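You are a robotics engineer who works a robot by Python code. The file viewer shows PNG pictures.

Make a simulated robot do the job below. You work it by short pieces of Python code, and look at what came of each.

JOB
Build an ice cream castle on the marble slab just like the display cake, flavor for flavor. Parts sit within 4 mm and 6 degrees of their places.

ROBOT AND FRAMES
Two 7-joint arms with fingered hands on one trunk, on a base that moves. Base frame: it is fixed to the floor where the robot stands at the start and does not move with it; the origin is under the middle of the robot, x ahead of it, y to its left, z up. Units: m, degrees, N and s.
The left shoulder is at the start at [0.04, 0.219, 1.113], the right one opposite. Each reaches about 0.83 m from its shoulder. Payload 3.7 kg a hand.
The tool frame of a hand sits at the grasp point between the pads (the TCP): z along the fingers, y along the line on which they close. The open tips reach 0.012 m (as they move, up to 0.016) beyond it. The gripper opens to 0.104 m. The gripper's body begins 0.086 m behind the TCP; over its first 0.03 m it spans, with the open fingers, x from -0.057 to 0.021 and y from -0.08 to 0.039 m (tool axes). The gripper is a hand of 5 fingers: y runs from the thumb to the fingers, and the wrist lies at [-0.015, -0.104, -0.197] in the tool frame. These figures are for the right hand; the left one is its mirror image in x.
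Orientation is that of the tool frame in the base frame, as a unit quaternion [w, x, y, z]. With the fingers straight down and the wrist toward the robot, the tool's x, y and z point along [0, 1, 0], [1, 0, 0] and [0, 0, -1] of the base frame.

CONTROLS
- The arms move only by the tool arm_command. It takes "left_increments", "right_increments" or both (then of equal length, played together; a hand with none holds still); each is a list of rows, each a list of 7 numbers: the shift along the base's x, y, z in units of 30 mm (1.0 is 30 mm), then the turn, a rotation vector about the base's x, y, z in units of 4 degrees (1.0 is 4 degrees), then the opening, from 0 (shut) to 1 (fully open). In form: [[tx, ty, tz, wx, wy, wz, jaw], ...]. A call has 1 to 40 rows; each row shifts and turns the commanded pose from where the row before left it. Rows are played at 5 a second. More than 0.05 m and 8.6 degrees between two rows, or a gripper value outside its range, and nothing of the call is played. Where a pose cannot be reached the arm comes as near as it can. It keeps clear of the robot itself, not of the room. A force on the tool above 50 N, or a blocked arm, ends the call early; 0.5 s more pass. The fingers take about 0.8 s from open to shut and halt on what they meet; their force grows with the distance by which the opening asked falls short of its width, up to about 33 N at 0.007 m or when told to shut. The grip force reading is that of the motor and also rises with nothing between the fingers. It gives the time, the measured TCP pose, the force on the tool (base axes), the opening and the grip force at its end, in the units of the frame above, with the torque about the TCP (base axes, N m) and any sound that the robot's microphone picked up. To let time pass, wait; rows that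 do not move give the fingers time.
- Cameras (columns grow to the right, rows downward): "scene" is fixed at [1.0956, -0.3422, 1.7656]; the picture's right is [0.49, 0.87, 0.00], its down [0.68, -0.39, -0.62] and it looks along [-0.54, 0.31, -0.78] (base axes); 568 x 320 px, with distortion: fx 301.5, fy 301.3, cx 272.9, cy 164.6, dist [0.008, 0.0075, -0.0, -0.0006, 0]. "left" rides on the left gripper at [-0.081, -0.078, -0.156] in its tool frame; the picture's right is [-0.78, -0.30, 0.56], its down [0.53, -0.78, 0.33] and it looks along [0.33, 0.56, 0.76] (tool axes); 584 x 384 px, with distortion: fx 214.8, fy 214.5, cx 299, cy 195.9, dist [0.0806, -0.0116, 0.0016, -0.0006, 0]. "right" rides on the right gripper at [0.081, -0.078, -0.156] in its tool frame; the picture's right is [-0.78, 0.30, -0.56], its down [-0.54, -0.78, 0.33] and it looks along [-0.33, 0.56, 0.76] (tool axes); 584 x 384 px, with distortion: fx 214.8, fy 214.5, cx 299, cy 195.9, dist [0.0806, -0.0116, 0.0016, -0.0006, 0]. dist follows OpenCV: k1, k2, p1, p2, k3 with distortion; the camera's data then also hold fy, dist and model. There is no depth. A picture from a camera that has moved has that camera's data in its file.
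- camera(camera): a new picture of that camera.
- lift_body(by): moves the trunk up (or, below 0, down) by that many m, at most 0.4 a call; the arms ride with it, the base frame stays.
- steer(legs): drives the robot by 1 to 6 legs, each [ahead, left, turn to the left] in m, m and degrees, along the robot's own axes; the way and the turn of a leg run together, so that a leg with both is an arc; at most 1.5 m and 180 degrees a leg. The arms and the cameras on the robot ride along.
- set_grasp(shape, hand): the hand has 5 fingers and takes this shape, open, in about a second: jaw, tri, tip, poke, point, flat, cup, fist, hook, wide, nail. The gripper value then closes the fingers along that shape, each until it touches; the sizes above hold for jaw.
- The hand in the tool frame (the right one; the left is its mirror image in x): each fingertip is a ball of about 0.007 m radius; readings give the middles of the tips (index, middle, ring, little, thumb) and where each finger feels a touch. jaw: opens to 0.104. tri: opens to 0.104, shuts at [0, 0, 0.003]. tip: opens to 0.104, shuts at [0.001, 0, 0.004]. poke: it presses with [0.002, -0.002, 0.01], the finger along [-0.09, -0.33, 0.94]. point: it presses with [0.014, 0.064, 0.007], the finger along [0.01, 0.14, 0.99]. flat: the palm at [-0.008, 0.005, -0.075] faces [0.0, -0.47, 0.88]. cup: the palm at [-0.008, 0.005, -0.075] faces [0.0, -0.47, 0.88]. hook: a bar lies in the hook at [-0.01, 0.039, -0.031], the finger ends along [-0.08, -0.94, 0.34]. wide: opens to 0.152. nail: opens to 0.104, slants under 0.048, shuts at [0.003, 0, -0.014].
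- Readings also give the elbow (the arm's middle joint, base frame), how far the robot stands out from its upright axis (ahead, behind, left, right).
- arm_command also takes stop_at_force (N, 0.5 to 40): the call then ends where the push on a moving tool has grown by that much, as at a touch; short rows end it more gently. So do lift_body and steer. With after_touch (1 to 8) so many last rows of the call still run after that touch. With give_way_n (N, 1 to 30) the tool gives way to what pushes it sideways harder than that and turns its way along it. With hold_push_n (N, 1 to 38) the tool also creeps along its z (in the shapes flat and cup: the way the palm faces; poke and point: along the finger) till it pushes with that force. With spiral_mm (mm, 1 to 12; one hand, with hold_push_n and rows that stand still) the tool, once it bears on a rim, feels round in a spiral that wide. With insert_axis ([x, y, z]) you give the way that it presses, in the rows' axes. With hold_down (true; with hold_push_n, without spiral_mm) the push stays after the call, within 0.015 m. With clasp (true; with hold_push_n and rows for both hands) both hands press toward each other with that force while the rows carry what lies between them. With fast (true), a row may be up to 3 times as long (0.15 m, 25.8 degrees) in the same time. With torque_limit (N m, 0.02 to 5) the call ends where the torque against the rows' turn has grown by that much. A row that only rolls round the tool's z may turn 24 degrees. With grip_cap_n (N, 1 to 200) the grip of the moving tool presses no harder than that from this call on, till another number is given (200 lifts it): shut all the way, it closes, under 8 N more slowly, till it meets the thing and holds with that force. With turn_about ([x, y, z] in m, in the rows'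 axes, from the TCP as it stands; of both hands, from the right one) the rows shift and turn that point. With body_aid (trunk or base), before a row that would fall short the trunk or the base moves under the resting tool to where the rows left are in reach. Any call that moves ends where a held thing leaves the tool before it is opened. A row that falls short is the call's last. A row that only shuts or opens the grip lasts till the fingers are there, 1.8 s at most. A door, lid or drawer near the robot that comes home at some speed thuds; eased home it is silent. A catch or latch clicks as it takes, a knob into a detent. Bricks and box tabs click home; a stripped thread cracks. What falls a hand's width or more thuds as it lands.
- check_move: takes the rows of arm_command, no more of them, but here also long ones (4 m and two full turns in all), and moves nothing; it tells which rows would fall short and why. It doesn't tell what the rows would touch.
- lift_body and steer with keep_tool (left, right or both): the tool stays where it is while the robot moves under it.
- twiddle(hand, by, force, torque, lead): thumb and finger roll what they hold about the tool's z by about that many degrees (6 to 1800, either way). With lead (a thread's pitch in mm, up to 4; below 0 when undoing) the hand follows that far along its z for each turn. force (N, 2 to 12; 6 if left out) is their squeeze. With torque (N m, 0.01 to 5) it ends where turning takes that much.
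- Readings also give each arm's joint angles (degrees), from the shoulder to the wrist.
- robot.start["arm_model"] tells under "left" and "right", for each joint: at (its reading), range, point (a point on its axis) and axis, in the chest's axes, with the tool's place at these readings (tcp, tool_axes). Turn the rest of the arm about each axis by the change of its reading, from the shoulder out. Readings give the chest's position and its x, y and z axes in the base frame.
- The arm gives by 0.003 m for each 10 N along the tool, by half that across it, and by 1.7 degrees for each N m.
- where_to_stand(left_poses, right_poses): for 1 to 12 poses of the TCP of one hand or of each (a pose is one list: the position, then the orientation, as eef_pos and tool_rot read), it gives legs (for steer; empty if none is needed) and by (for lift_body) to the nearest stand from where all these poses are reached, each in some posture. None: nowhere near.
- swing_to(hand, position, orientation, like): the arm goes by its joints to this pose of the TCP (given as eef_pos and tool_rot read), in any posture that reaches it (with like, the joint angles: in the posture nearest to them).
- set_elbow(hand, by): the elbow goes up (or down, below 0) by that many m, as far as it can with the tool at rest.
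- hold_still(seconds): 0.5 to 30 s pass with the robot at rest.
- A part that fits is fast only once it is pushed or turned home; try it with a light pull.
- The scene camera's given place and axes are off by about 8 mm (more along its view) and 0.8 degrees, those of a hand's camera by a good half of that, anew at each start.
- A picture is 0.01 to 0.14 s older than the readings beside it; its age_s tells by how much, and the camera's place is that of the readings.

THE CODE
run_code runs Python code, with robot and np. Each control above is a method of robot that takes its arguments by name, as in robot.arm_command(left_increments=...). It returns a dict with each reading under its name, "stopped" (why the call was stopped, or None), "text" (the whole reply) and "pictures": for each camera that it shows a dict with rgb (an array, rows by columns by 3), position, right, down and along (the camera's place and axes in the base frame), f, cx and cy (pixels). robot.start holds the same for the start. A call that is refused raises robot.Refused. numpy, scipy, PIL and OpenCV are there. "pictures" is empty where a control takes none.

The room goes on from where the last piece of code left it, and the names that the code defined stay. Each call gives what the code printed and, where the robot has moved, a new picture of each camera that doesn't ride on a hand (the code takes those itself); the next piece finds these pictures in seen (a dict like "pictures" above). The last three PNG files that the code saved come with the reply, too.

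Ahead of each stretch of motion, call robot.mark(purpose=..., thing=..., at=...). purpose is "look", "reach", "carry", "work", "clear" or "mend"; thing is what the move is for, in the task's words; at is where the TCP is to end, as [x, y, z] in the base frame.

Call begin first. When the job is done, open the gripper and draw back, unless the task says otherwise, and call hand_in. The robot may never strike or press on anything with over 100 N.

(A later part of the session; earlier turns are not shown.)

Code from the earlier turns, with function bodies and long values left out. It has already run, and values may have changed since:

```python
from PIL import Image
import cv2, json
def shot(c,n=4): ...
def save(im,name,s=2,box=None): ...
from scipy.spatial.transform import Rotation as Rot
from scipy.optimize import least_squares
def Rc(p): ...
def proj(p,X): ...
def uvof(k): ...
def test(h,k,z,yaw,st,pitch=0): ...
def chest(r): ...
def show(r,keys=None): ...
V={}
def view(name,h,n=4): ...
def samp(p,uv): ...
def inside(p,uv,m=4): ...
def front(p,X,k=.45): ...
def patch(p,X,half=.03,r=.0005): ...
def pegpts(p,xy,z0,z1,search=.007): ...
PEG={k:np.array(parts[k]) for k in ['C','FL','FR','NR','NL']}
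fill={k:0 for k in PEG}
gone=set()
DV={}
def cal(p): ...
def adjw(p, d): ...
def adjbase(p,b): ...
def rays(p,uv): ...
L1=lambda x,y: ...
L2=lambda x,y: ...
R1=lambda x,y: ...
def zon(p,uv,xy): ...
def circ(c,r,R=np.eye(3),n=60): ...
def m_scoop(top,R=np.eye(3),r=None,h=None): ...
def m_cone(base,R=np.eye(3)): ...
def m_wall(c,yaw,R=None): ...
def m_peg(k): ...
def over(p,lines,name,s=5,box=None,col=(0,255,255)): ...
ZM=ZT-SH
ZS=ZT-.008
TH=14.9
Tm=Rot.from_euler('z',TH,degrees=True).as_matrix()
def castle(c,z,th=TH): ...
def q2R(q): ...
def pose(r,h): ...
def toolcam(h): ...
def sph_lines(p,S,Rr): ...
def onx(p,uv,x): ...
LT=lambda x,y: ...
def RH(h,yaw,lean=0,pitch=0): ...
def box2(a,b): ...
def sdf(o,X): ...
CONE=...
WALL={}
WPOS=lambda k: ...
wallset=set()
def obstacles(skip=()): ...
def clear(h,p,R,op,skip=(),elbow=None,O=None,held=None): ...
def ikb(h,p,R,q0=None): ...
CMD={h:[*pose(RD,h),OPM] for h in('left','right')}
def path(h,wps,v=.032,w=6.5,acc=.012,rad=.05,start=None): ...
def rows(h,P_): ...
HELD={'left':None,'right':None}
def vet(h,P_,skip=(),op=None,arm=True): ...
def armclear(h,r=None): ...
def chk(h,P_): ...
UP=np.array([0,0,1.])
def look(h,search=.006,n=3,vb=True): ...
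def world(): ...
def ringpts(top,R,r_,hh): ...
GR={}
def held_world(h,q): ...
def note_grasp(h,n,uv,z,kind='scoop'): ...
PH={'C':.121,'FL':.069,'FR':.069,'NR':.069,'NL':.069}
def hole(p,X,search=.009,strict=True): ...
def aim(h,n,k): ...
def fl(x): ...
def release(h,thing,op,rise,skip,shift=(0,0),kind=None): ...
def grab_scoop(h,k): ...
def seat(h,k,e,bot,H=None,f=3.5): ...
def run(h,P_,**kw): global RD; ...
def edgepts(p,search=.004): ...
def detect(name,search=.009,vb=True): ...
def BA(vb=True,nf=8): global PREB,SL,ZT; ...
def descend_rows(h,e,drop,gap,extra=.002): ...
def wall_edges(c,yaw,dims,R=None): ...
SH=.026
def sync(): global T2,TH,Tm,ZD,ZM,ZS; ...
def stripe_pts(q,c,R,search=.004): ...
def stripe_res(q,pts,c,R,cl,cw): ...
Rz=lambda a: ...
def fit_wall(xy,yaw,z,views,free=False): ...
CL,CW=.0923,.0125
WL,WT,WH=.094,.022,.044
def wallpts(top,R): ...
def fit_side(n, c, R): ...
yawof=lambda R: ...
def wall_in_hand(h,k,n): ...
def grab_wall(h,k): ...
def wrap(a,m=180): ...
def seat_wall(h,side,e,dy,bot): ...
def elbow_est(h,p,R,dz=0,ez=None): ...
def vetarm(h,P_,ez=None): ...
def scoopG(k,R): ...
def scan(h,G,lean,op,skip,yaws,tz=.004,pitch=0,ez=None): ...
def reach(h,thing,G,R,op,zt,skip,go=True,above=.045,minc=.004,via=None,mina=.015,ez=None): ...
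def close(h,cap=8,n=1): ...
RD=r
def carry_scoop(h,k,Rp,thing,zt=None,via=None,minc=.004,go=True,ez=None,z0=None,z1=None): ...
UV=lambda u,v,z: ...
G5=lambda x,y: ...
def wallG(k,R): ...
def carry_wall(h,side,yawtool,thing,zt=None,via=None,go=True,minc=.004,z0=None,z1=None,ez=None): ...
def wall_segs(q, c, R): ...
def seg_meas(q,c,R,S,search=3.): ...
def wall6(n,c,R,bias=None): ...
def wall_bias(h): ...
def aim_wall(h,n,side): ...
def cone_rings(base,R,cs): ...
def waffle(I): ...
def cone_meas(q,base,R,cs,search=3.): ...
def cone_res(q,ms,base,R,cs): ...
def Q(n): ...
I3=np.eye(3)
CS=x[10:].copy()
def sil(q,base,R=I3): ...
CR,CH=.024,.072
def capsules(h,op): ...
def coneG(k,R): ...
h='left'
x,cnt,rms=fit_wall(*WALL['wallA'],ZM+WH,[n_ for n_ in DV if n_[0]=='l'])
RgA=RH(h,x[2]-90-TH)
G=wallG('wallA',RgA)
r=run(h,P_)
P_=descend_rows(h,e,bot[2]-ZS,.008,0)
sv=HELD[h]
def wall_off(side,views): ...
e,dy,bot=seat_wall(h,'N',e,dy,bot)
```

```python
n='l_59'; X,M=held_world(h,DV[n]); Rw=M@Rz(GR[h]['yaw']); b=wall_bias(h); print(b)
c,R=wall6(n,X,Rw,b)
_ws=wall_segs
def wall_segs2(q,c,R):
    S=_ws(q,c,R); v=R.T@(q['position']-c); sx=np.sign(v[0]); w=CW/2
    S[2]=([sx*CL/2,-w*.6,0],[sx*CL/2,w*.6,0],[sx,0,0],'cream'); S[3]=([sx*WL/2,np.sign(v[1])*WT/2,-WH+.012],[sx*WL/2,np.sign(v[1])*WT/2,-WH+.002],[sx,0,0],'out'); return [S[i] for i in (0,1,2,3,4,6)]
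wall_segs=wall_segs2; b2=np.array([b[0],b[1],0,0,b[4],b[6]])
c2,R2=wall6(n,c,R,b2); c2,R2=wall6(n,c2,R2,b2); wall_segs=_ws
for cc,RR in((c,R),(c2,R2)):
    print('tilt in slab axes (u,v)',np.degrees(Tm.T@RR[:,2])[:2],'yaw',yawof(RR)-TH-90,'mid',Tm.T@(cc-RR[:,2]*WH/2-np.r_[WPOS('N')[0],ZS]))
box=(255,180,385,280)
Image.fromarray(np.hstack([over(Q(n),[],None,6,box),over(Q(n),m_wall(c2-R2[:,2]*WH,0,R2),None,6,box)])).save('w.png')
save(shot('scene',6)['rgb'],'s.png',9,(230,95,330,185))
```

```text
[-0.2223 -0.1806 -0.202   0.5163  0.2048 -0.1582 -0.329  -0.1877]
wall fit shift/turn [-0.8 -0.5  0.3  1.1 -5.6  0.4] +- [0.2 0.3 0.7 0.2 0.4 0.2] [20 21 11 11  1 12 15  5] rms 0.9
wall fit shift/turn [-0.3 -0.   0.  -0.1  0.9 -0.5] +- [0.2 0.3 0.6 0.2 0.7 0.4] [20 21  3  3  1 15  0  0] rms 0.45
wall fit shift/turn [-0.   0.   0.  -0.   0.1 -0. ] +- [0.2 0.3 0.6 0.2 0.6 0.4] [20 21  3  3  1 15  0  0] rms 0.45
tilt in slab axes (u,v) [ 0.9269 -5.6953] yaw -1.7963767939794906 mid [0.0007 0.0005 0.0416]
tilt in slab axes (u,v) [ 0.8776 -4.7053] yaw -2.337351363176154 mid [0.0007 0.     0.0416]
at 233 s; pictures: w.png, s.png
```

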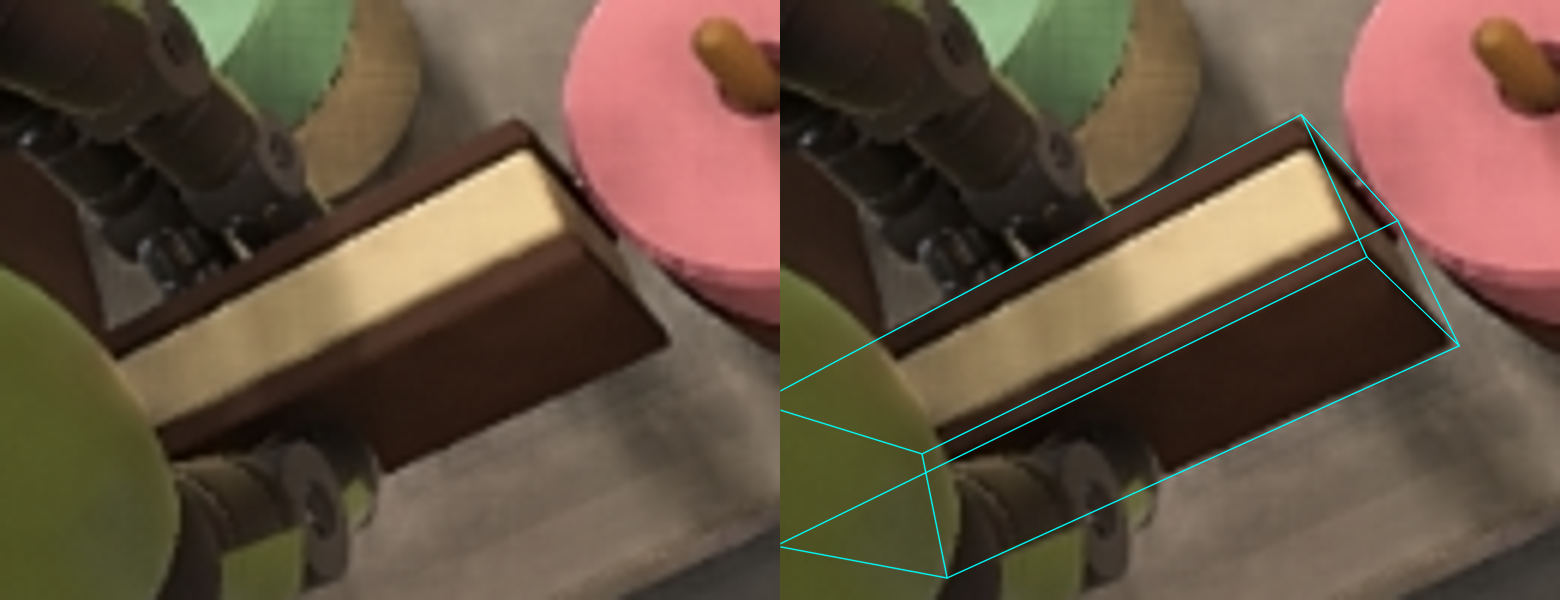

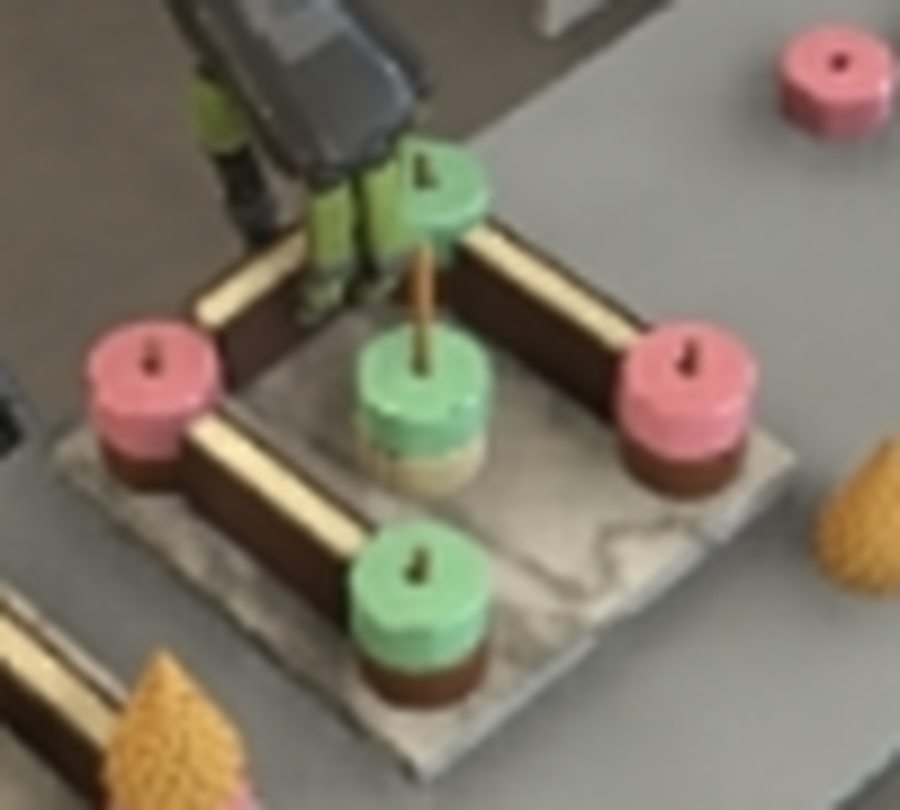

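```python
cm=(c+c2)/2; Rm=Rot.from_matrix(np.array([R,R2])).mean().as_matrix(); mid=cm-Rm[:,2]*WH/2
Mfix=Rz(TH+90)@Rm.T; tgt=np.r_[WPOS('N')[0],mid[2]+.002]+Tm@[-.0003,-.0006,0]
p,Rh,o=CMD[h]; rv_=Rot.from_matrix(Mfix).as_rotvec(); print(np.degrees(rv_))
P_=[]
for f_ in(.3,.7,1):
    Mi=Rot.from_rotvec(rv_*f_).as_matrix(); P_.append((mid+(tgt-mid)*min(1,f_*1.5)+Mi@(p-mid),Mi@Rh,o))
robot.mark(purpose='mend',thing='sandwich wall leaning between the near towers',at=fl(P_[-1][0]))
run(h,P_)
GR[h]['old']=dict(GR[h])
n0=n; n=look(h); BA(False); sync()
Mv=Rc(DV[n])@Rc(DV[n0]).T; cp=DV[n]['position']+Mv@(cm-DV[n0]['position']); Rp_=Mv@Rm
def report(n,cp,Rp_,side):
    global wall_segs
    c,R=wall6(n,cp,Rp_,b); wall_segs=wall_segs2; c2,R2=wall6(n,cp,Rp_,b2); wall_segs=_ws
    for cc,RR in((cp,Rp_),(c,R),(c2,R2)):
        print('tilt (u,v)',np.degrees(Tm.T@RR[:,2])[:2].round(1),'yaw %.1f'%wrap(yawof(RR)-WPOS(side)[1]),'mid',(Tm.T@(cc-RR[:,2]*WH/2-np.r_[WPOS(side)[0],ZS+WH/2])*1000).round(1))
    over(Q(n),m_wall(c2-R2[:,2]*WH,0,R2)+sum([m_scoop(np.r_[PEG[j],ZS+fill[j]])[:1]+m_peg(j) for j in PEG if fill[j]],[]),'aim.png',5,(220,100,480,340))
    return c2,R2
c2,R2=report(n,cp,Rp_,'N')
```

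```text
[-4.772  -2.2731  2.0163]
l t=234.2 stop=(3 rows) pos=[0.3816 0.0221 0.9848] err=[-0.1  0.9  0.6] rot=[ 0.2  0.1 -0. ] F=[1.2, -0.4, 0.9] open=0.0169 grip=8.1 elbowz=1.205 arm(0.161, 'pegNL')
    {'left_touch': [[-0.0089, 0.0091, 0.0039], [0.0093, 0.0108, 0.0037], None, None, [-0.0012, -0.0128, 0.0025]]}
l_60 ['van2'] {'C': 4}
wall fit shift/turn [ 0.   0.6  0.1 -3.  -3.   0.5] +- [0.1 0.3 0.6 0.2 0.3 0.2] [20 21 11 10  2 12 15  4] rms 0.89
wall fit shift/turn [-0.2  0.5  0.1 -3.1 -2.7  0.4] +- [0.2 0.3 0.6 0.2 0.7 0.4] [20 21  3  3  2 15  0  0] rms 0.45
tilt (u,v) [-0.  -0.4] yaw -0.1 mid [-0.2  0.6 22.5]
tilt (u,v) [-3.1 -3.4] yaw 0.6 mid [-0.3  1.2 22.7]
tilt (u,v) [-3.1 -3.1] yaw 0.4 mid [-0.2  0.9 22.6]
at 234 s; pictures: scene, aim.png
```

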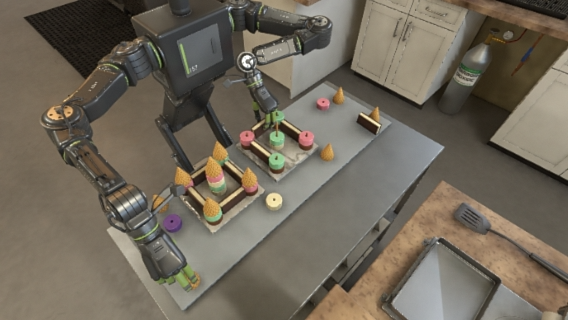

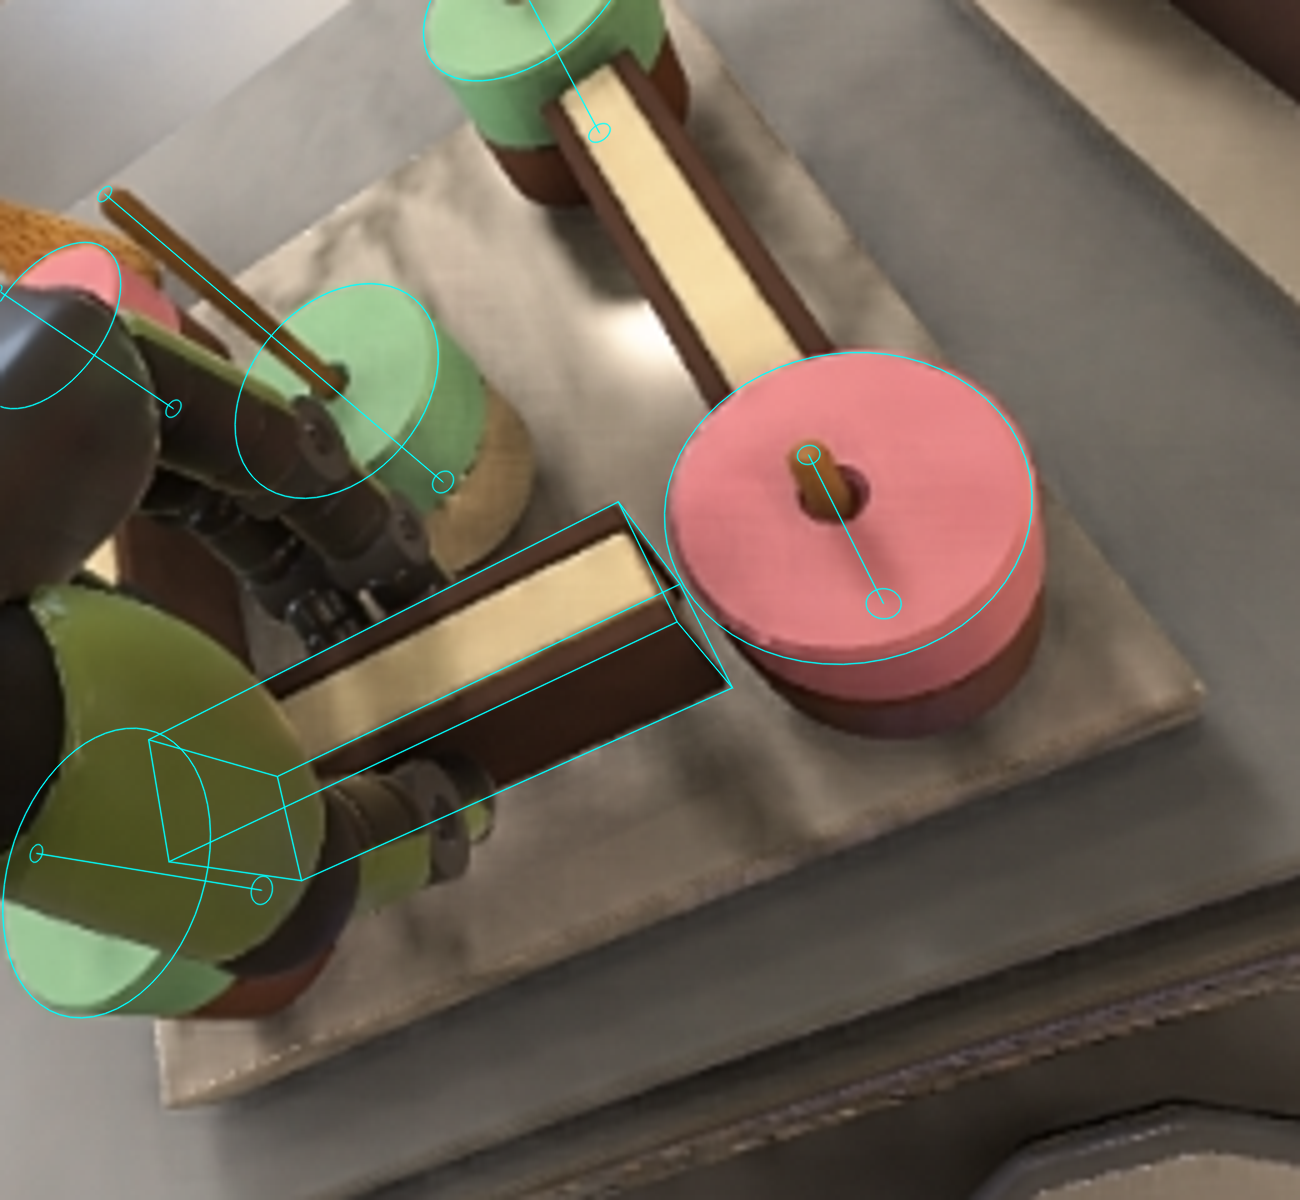

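```python
cm,Rm=c2,R2; mid=cm-Rm[:,2]*WH/2; Mfix=Rz(TH+90)@Rm.T; rv_=Rot.from_matrix(Mfix).as_rotvec()*.85
tgt=np.r_[WPOS('N')[0],mid[2]]+Tm@[-.0003,-.0011,0]; p,Rh,o=CMD[h]; P_=[]
for f_ in(.5,1):
    Mi=Rot.from_rotvec(rv_*f_).as_matrix(); P_.append((mid+(tgt-mid)*min(1,f_*1.5)+Mi@(p-mid),Mi@Rh,o))
drop=mid[2]-WH/2-ZS; pe,Re,_=P_[-1]
P_+=[(pe-UP*d,Re,o) for d in np.r_[np.arange(.003,drop-.003,.003),np.arange(drop-.003,drop+.0031,.002)]]
robot.mark(purpose='carry',thing='sandwich wall between the near towers',at=fl(pe-UP*drop))
r=run(h,P_,stop_at_force=3.5)
n0=n; n=look(h); BA(False); sync()
Mv=Rc(DV[n])@Rc(DV[n0]).T; cp=DV[n]['position']+Mv@(cm-DV[n0]['position']); Rp_=Mv@Rm
c2,R2=report(n,cp,Rp_,'N')
```

```text
l t=237.3 stop=stopped in row 12 (left hand): the force on the tool changed by as much as (12 rows) pos=[0.3829 0.0198 0.9622] err=[ 0.4 -0.5  3.5] rot=[-0.2  0.1  0.1] F=[0.6, -0.6, 1.0] open=0.0181 grip=8.3 elbowz=1.184 arm(0.142, 'pegNL')
    {'left_touch': [[-0.0093, 0.0085, 0.004], [0.0088, 0.0102, 0.004], None, None, [0.0001, -0.0139, 0.0037]]}
l_61 ['van2'] {'C': 4}
wall fit shift/turn [ 0.7  0.2  0.2  1.  -0.8  1. ] +- [0.1 0.3 0.7 0.2 0.4 0.2] [20 21  6 10  4 12 13  4] rms 0.84
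wall fit shift/turn [ 0.5 -0.  -0.2  0.9  1.3  0.1] +- [0.2 0.3 0.6 0.2 0.6 0.3] [20 21  3  2  5 15  0  0] rms 0.42
tilt (u,v) [-0.4 -0.1] yaw 0.2 mid [-0.5 -2.   0.7]
tilt (u,v) [ 0.6 -0.9] yaw 1.2 mid [-0.8 -1.2  0.9]
tilt (u,v) [0.5 1.2] yaw 0.3 mid [-0.6 -1.7  0.5]
at 237 s; pictures: scene, aim.png
```

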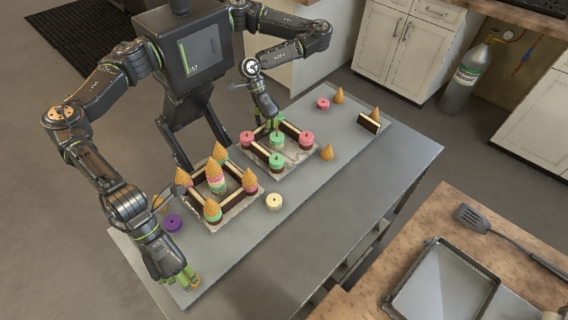

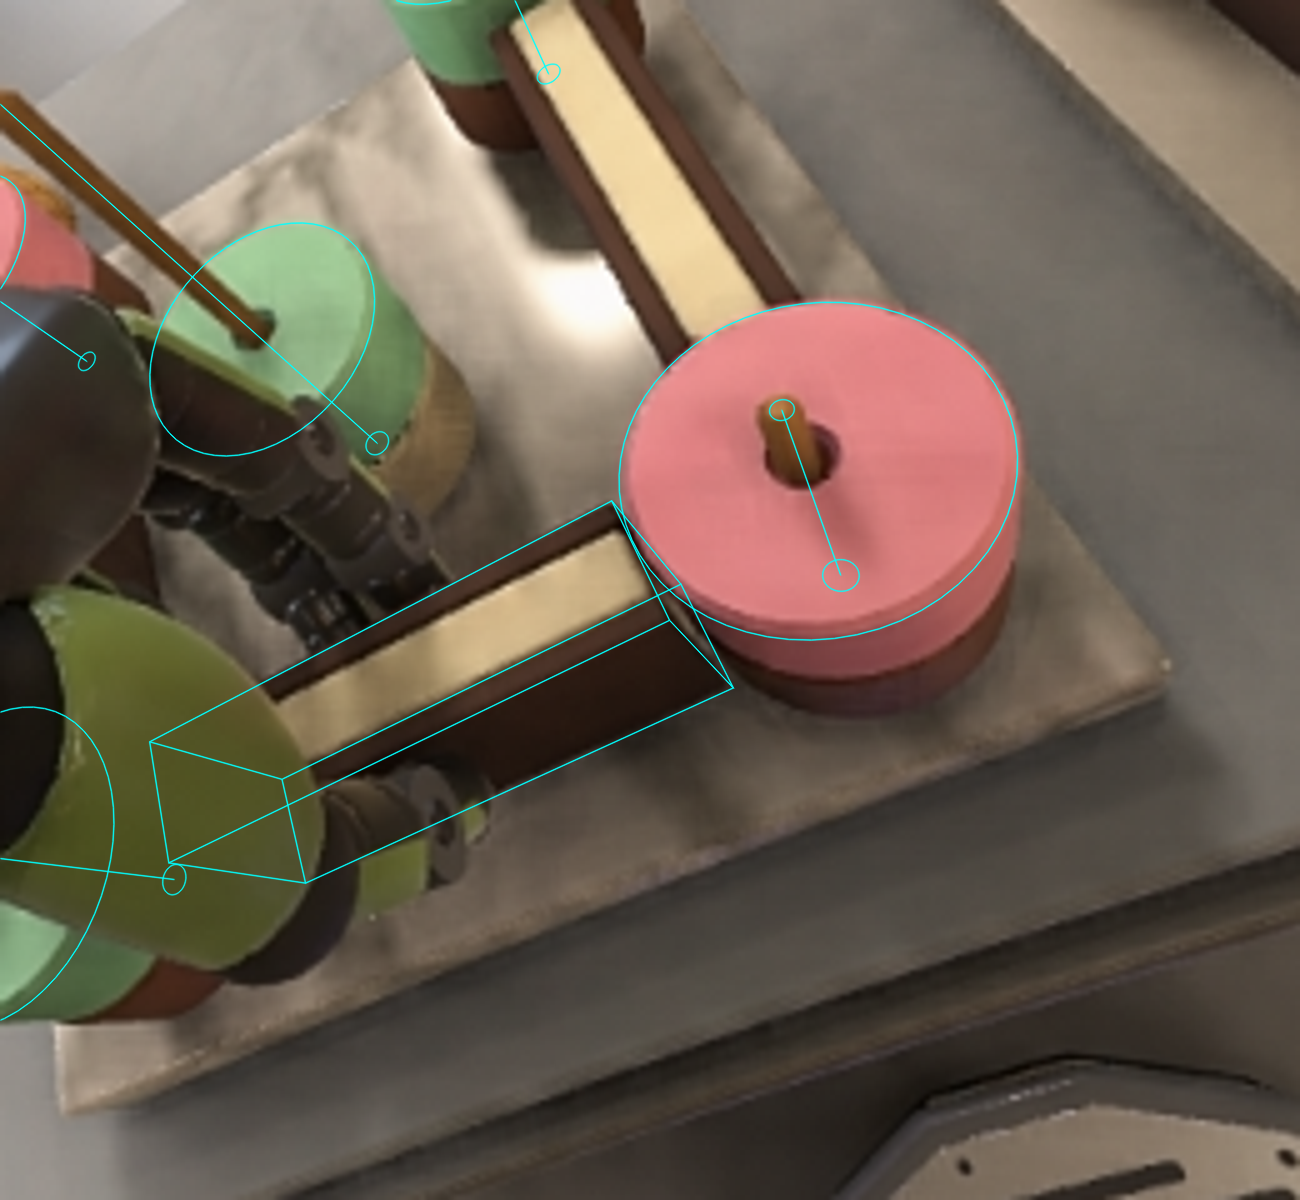

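```python
wallset.add('N')
x,cnt,rms=fit_wall(*WALL['wallC'],ZM+WH,[n_ for n_ in DV if n_[0]=='l']); print(x,cnt,rms,WALL['wallC']); WALL['wallC']=(x[:2],x[2])
yw=x[2]-90-TH
for ln,pt in((0,0),(-8,0),(-14,0),(-20,0),(-25,0),(-10,6)):
    print(ln,pt)
    scan('left',np.r_[x[:2],ZM+.0315],ln,.04,['wallC'],[yw],pitch=pt); scan('left',np.r_[x[:2],ZM+.13],ln,.04,['wallC'],[yw],pitch=pt)
    scan('left',np.r_[WPOS('F')[0],ZS+.0315],ln,.032,[],[0],pitch=pt)
```

```text
[ 0.5387  0.4055 11.3558  0.9531  0.0923  0.0126] [145 147  13  28] 0.96 (array([0.5369, 0.4051]), np.float64(11.438006869080628))
0 0
left ['wallC'] -93: -7 cone2/tip a124 m5!
left ['wallC'] -93: 50 cone2/tip a191 m5!
left [] 0: 7 towC/thumb a73 m34
-8 0
left ['wallC'] -93: -6 cone2/tip a125 m5!
left ['wallC'] -93: 50 cone2/tip a191 m5!
left [] 0: 7 towC/thumb a69 m31
-14 0
left ['wallC'] -93: -7 cone2/thumb a100 m21
left ['wallC'] -93: 50 cone2/tip a154 m20
left [] 0: 8 towC/thumb a63 m24
-20 0
left ['wallC'] -93: -8 cone2/thumb a80 m31
left ['wallC'] -93: 50 cone2/tip a127 m26
left [] 0: 8 towC/thumb a56 m18
-25 0
left ['wallC'] -93: -8 cone2/thumb a85 m36
left ['wallC'] -93: 50 cone2/tip a131 m31
left [] 0: 8 towC/thumb a50 m21
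-10 6
left ['wallC'] -93: -10 cone2/thumb a115 m5!
left ['wallC'] -93: 47 cone2/tip a182 m5!
left [] 0: 4 towC/thumb a65 m23
at 237 s; pictures: none, as the robot has not moved
```

```python
scan('left',np.r_[CONE['cone2'],ZM+.0115],0,.07,['cone2'],range(-40,31,10))
scan('left',np.r_[PEG['NL'],ZS+2*SH+.0115],0,.068,['pegNL','towNL'],range(-90,1,15))
release(h,'sandwich wall',.031,.07,['wN'])
n=look(h); BA(False); sync(); wall_off('N',[n])
Rg=RH(h,-5); P_=reach(h,'waffle cone',coneG('cone2',Rg),Rg,.07,1.06,[],above=.11,go=False)
```

```text
left ['cone2'] -40: -10 wallC/fing a87 m41 | -30: -4 wallC/fing a91 m45 | -20: 3 wallC/fing a91 m49 | -10: 10 wallC/fing a89 m52 | 0: 18 wallC/fing a87 m52 | 10: 14 wallC/thumb a85 m53 | 20: 7 wallC/thumb a84 m47 | 30: 1 wallC/thumb a83 m43
left ['pegNL', 'towNL'] -90: 8 wN/tip a144 m23 | -75: 8 wN/tip a146 m17 | -60: 8 wN/tip a147 m11 | -45: 12 wN/tip a146 m7 | -30: 8 wL/tip a144 m3 | -15: 8 wL/tip a142 m2 | 0: 8 wL/tip a138 m2
release vet (0.0054, 'towC', 'fing', 0, 5)
l t=240.4 stop=(6 rows) pos=[0.3849 0.0218 1.0318] err=[ 2.   2.  -0.4] rot=[ 0. -0. -0.] F=[-0.4, 0.3, -0.5] open=0.0309 grip=0.1 elbowz=1.227 arm(0.2, 'pegNL')
l_62 ['van2'] {}
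N off along/across mm [-1.1  0.5] yaw 0.6 [11 12  0  3] 0.24
reach 22 (0.0042, 'cone2', 'curl', 21, 22) arm (0.088, 'cone1', 21) every row is in reach
at 240 s; pictures: scene
```

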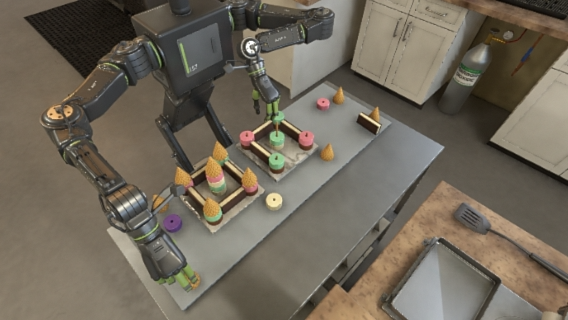

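```python
def cone5dof(n,base,R,sp=(1.5,1.5,.7,3,3),piv=.0115,vb=True):
    q=Q(n); x=np.zeros(5)
    def ps(y):
        R2=Rot.from_rotvec([y[3],y[4],0],degrees=True).as_matrix()@R; return base+R[:,2]*piv+y[:3]/1000-R2[:,2]*piv,R2
    for sr in (6,4,3,2):
        ms=cone_meas(q,*ps(x),CS,sr)
        if ms is None: print('no cone edges'); return base,R
        so=least_squares(lambda y:np.r_[cone_res(q,ms,*ps(y),CS),y/np.array(sp)],x,loss='cauchy'); x=so.x
    sd=np.sqrt(np.diag(np.linalg.inv(so.jac.T@so.jac)))
    if vb: print('cone fit',x.round(1),'+-',sd.round(1),len(ms[0]),'rms',np.sqrt(np.mean(so.fun**2)).round(2))
    return ps(x)
def coneG(k,R): return np.r_[CONE[k],ZM+.012]-R[:,2]*.004
def conepts(base,R): return np.vstack([circ(base,CR,R,13),circ(base,CR/2,R,7),circ(base+R[:,2]*.012,CR,R,13)])
def grab_cone(h,k):
    n=look(h); BA(False); sync(); b_,R=cone5dof(n,np.r_[CONE[k],ZM],I3,(3,3,.3,.1,.1)); t,Rh=CMD[h][:2]; off=Rh.T@(b_+UP*.012-t); print('band in tool',off)
    assert abs(off[0])<.004 and abs(off[1])<.006
    close(h); gone.add(k); n=look(h); BA(False); sync()
    b2_,R=cone5dof(n,np.r_[b_[:2],ZM]-Rh[:,1]*.002,I3,(4,4,.3,1,1))
    note_grasp(h,n,proj(DV[n],b2_)[0],(lambda dz=b2_[2]-ZM:ZM+dz),'cone'); GR[h]['Rw']=R; HELD[h]=conepts(GR[h]['tool'],GR[h]['Rt']@R)
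    over(Q(n),sil(DV[n],b2_,R)+[circ(b2_,.004,R)],'grab.png',7,(225,170,365,310) if h=='left' else (235,165,375,305)); return n
Rg=RH(h,0); reach(h,'waffle cone',coneG('cone2',Rg)+Rg[:,0]*.001,Rg,.07,1.06,[],above=.11,minc=.003)
n=grab_cone(h,'cone2')
```

```text
reach 22 (0.0053, 'cone2', 'curl', 21, 22) arm (0.088, 'cone1', 21) every row is in reach
l t=245.7 stop=(22 rows) pos=[0.5164 0.4504 0.9265] err=[-1.9  0.4  0.2] rot=[-0.2  0.1 -0.2] F=[-0.5, -0.6, -0.7] open=0.0726 grip=0.1 elbowz=1.180 arm(0.109, 'cone1')
l_63 [] {}
cone fit [ 0.6  0.2  0.1  0.  -0. ] +- [0.2 0.3 0.3 0.1 0.1] 40 rms 0.62
band in tool [-0.0016  0.0019  0.0041]
l t=247.4 stop=(1 rows) pos=[0.5165 0.4503 0.9267] err=[-0.5  0.   0.3] rot=[-0.1  0.  -0.1] F=[0.6, 0.4, -0.1] open=0.0387 grip=4.3 elbowz=1.180 arm(0.109, 'cone1')
    {'left_touch': [[-0.0072, 0.0197, 0.0055], None, None, None, [-0.002, -0.0252, 0.0027]]}
l t=248.3 stop=(2 rows) pos=[0.5164 0.4503 0.9265] err=[-0.4  0.  -0. ] rot=[-0.  0. -0.] F=[-0.3, -0.8, 1.1] open=0.0373 grip=5.7 elbowz=1.180 arm(0.109, 'cone1')
    {'left_touch': [[-0.0069, 0.0207, 0.0043], [0.0059, 0.0181, 0.004], None, None, [-0.0018, -0.0247, 0.0036]]}
   tips [[-0.0085, 0.0262, 0.0038], [0.0089, 0.0234, 0.0041], [-0.0001, -0.0295, 0.0028]]
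l_64 [] {}
cone fit [ 0.2 -2.  -0.1 -0.4 -0.1] +- [0.3 0.5 0.3 1.1 0.7] 20 rms 0.86
held ref in tool [-0.0037  0.      0.0163]
at 248 s; pictures: scene, grab.png
```

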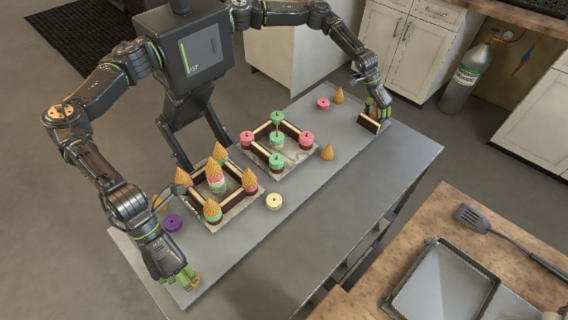

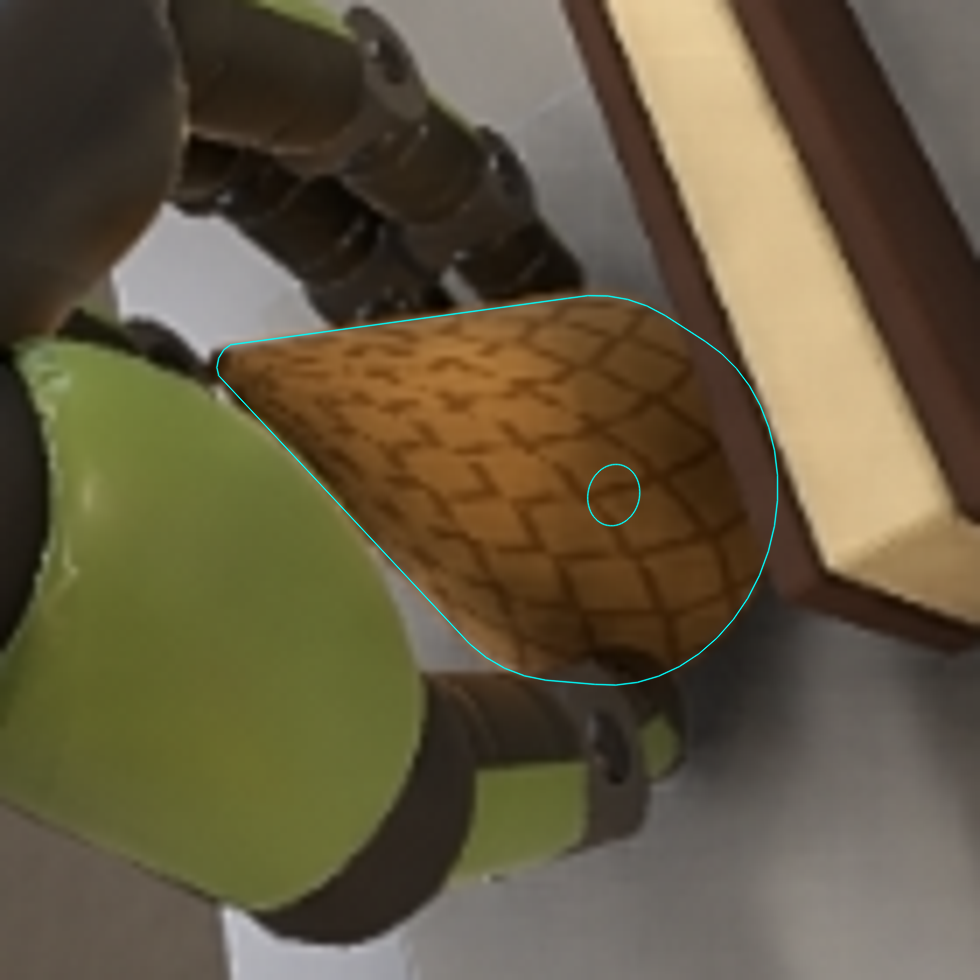

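```python
def cone_now(h,n,sp=(1.5,1.5,.8,3,3)):
    X,M=held_world(h,DV[n]); b_,R=cone5dof(n,X,M@GR[h]['Rw'],sp); print('cone tilt',np.degrees(R[:2,2]).round(1)); return b_,R
p,Rh,o=CMD[h]; Tn=np.r_[PEG['NL'],ZS+2*SH+.016]
robot.mark(purpose='carry',thing='waffle cone onto the near-left tower',at=fl(Tn))
run(h,path(h,[(p+UP*.05,None,None)],v=.014,acc=.005))
n=look(h); BA(False); sync(); b_,R=cone_now(h,n)
over(Q(n),sil(DV[n],b_,R)+[circ(b_,.004,R)],'grab.png',7,(225,170,365,310))
```

```text
l t=249.8 stop=(6 rows) pos=[0.5167 0.4511 0.9747] err=[ 0.1  0.8 -1.8] rot=[-0.  0. -0.] F=[0.1, 0.2, 0.3] open=0.0372 grip=5.3 elbowz=1.195 arm(0.151, 'cone1')
    {'left_touch': [[-0.0073, 0.0211, 0.0042], [0.0061, 0.018, 0.0046], None, None, [-0.0024, -0.0225, 0.0028]]}
l_65 [] {}
cone fit [ 0.1 -0.3  0.  -2.6 -0.2] +- [0.2 0.3 0.7 0.5 0.3] 43 rms 0.57
cone tilt [-0.1  3.1]
at 250 s; pictures: scene, grab.png
```

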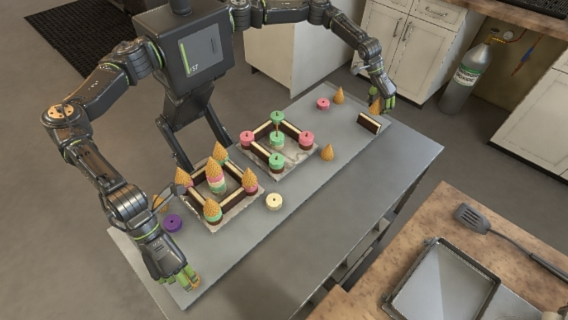

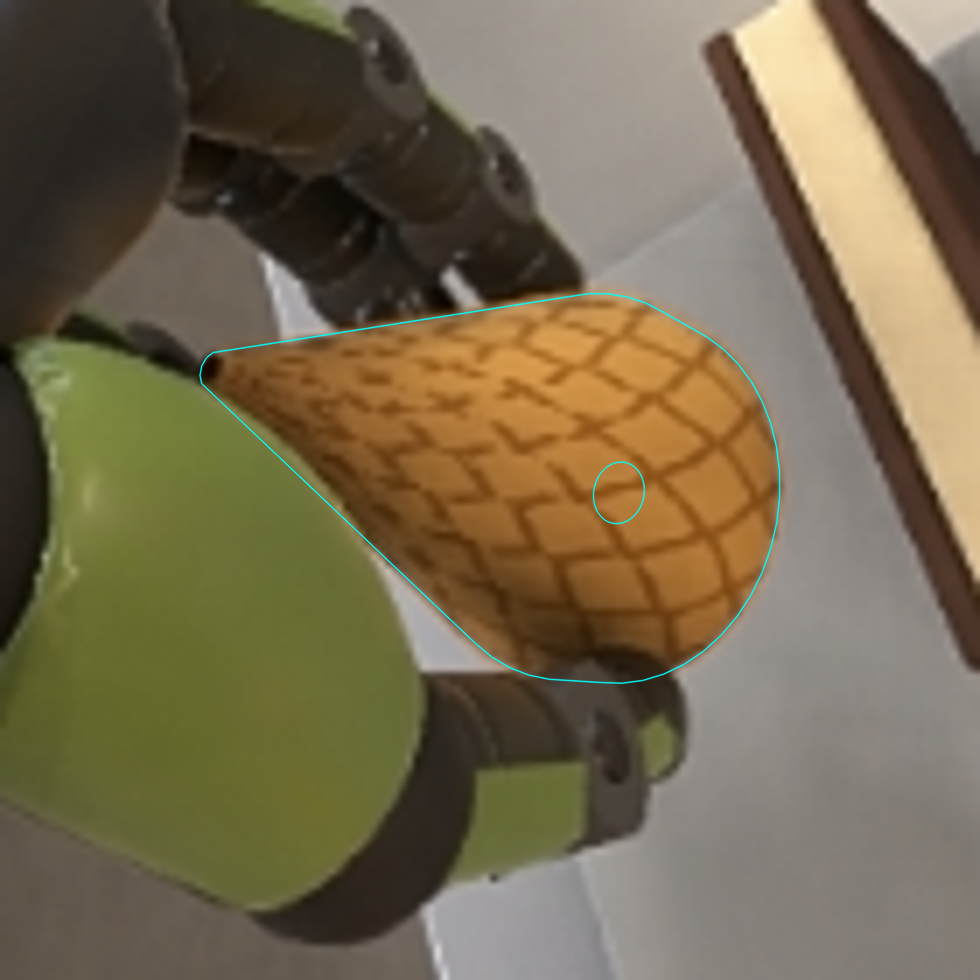

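```python
def cone_flow(h,n):
    n0=GR[h]['view']; q0=DV[n0]; X,_=held_world(h,q0); R=GR[h]['Rw']; d=q0['position']-X; a0=np.arctan2(d[1],d[0]); P3=[]
    for z,rr in((.014,.023),(.024,.0195),(.035,.0155),(.046,.0115)):
        for a in(-.6,-.2,.2,.6): P3.append(X+R@[rr*np.cos(a0+a),rr*np.sin(a0+a),z])
    P3=np.array(P3); u=proj(q0,P3)
    def hp(im):
        g=np.log(im[...,:2].astype(np.float32).sum(-1)+10); g=cv2.GaussianBlur(g,(0,0),.6)-cv2.GaussianBlur(g,(0,0),2.); return np.clip(g*700+128,0,255).astype(np.uint8)
    u1,st,er=cv2.calcOpticalFlowPyrLK(hp(V[n0]['rgb']),hp(V[n]['rgb']),u.astype(np.float32).reshape(-1,1,2),None,winSize=(11,11),maxLevel=1)
    f_=(u1[:,0]-u).reshape(4,4,2); m=np.median(f_,1); print('texture shift px (low..high)',m.round(1).tolist()); return np.abs(m[:3]).max()
def cone_now(h,n):
    fl_=cone_flow(h,n); X,M=held_world(h,DV[n]); R0c=M if fl_<.8 else M@GR[h]['Rw']
    b_,R=cone5dof(n,X,R0c,(1.5,1.5,.4,.5,.5) if fl_<.8 else (2,2,1.5,4,4)); print('cone tilt',np.degrees(R[:2,2]).round(1)); return b_,R
def aim_cone(h,n,k):
    b_,R=cone_now(h,n); e=PEG[k]-(b_+R[:,2]*.005)[:2]; print('to peg mm',(e*1000).round(1),'gap %.1f'%((b_[2]-ZS-PH[k])*1000),'above scoop %.1f'%((b_[2]-ZS-fill[k])*1000))
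    over(Q(n),sil(DV[n],b_,R)+[circ(b_,.004,R)]+sum([m_scoop(np.r_[PEG[j],ZS+fill[j]])[:1]+m_peg(j) for j in PEG if fill[j]],[]),'aim.png',4,(200,60,520,370) if h=='left' else (80,60,400,370))
    return e,b_,R
def carry_cone(h,k,Rp,thing,via=None,z0=None,z1=None,ez=None,go=True,lift=True):
    T=np.r_[PEG[k],ZS+PH[k]+.007]-Rp@GR[h]['tool']; p0=CMD[h][0]; zt=T[2]+.02
    wps=[(np.r_[p0[:2],z0 or zt],None,None)]+(via or [])+[(np.r_[T[:2],z1 or zt],Rp,None),(T,None,None)]
    P_=path(h,wps,v=.026,acc=.007,rad=.05); c=vet(h,P_,['mat'],op=.044)
    O={j:o for j,o in obstacles().items() if j[0]=='d' or j.startswith('cap')}; cd=min(clear(h,p,R,.044,O=O,held=HELD[h]) for p,R,o in P_)
    a=vetarm(h,P_,ez); ck=chk(h,P_).split('\n')[0]; print('carry',len(P_),c,'cones',cd,'arm',a,ck)
    if not go: return
    assert c[0]>.004 and cd[0]>.015 and a[0]>.015 and ck.startswith('every row'),'not safe'
    robot.mark(purpose='carry',thing=thing,at=fl(T-UP*(PH[k]+.007-fill[k])))
    run(h,P_); n=look(h); BA(False); sync(); return aim_cone(h,n,k)
b_,R=cone_now(h,n)
e,b_,R=carry_cone(h,'NL',RH(h,-47),'waffle cone onto the near-left tower',z0=1.035,z1=1.05)
```

```text
texture shift px (low..high) [[0.0, 0.0], [-0.5, 0.0], [-0.6, 0.2], [-0.6, 0.2]]
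cone fit [ 0.1 -0.3  0.  -1.2 -0.7] +- [0.2 0.2 0.4 0.4 0.3] 41 rms 0.82
cone tilt [-0.6  1.3]
carry 21 (0.0114, 'pegNL', 'held', 20, 21) cones (0.2123, 'dcNL', 'fing') arm (0.127, 'cone1', 0) every row is in reach
l t=254.3 stop=(21 rows) pos=[0.3648 0.0943 1.0217] err=[-0.1 -0.3  1.3] rot=[-0.1 -0.1 -0.1] F=[0.0, 0.3, 1.0] open=0.0381 grip=7.7 elbowz=1.211 arm(0.202, 'pegNL')
    {'left_touch': [[-0.0072, 0.0211, 0.0041], [0.0071, 0.0176, 0.0027], None, None, [-0.0008, -0.023, 0.0029]]}
l_66 ['van2'] {'C': 9}
texture shift px (low..high) [[-0.2, 0.1], [-0.2, -0.0], [-0.1, -0.1], [0.1, -0.2]]
cone fit [-0.2 -0.3  0.3 -0.2  0.2] +- [0.4 0.1 0.7 0.3 0.6] 37 rms 0.95
cone tilt [-0.1  0.1]
to peg mm [-0.3  0.8] gap 8.7 above scoop 25.7
at 254 s; pictures: scene, aim.png
```

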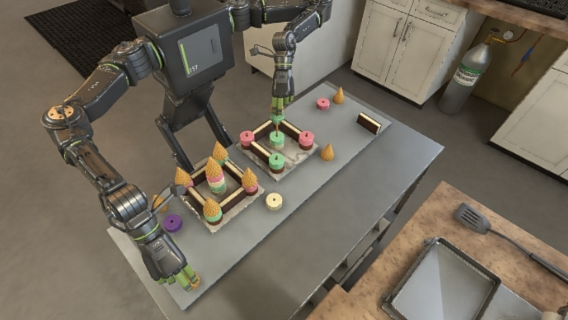

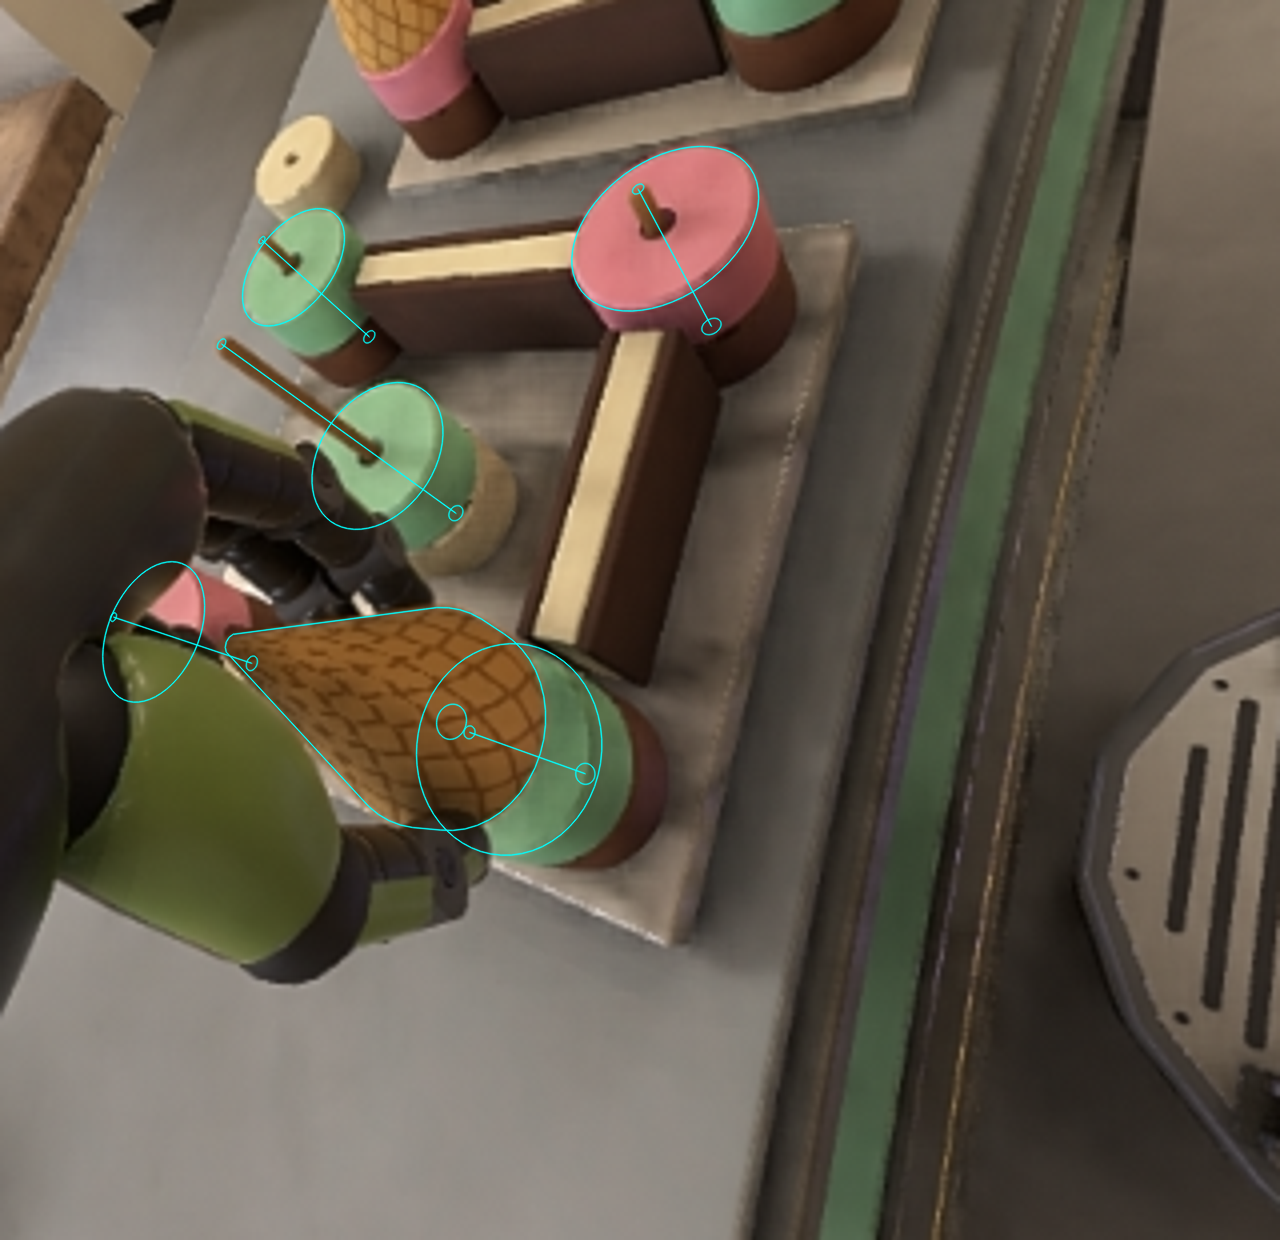

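```python
def seat_cone(h,k,e,b_):
    z0=CMD[h][0][2]; drop=b_[2]-ZS-fill[k]; p,R,o=CMD[h]
    ds=np.r_[.0015 if np.linalg.norm(e)>.002 else .003,np.arange(.005,drop-.003,.0028),np.arange(drop-.002,drop+.0031,.002)]
    r=run(h,[(p+np.r_[e,-d],R,o) for d in ds],stop_at_force=3.)
    n=look(h); BA(False); sync(); print('went %.1f of %.1f'%((z0-pose(r,h)[0][2])*1000,drop*1000)); return aim_cone(h,n,k)
e,b_,R=seat_cone(h,'NL',e,b_)
```

```text
l t=257.4 stop=stopped in row 11 (left hand): the force on the tool changed by as much as (11 rows) pos=[0.3659 0.0943 0.996 ] err=[ 1.4 -0.9  2.4] rot=[-0. -0. -0.] F=[0.1, 0.5, 1.1] open=0.0384 grip=7.6 elbowz=1.196 arm(0.179, 'pegNL')
    {'left_touch': [[-0.008, 0.022, 0.0044], [0.0061, 0.0179, 0.0034], None, None, [-0.003, -0.0234, 0.0033]]}
l_67 ['van2'] {'C': 9}
went 25.3 of 25.7
texture shift px (low..high) [[1.1, -1.4], [0.5, -1.6], [0.6, -1.7], [0.8, -1.9]]
cone fit [-0.8 -1.1  0.2 -0.2  2.1] +- [0.6 0.3 1.2 0.3 0.9] 37 rms 1.11
cone tilt [2.2 0.5]
to peg mm [-0.2  1.4] gap -17.8 above scoop -0.8
at 257 s; pictures: scene, aim.png
```

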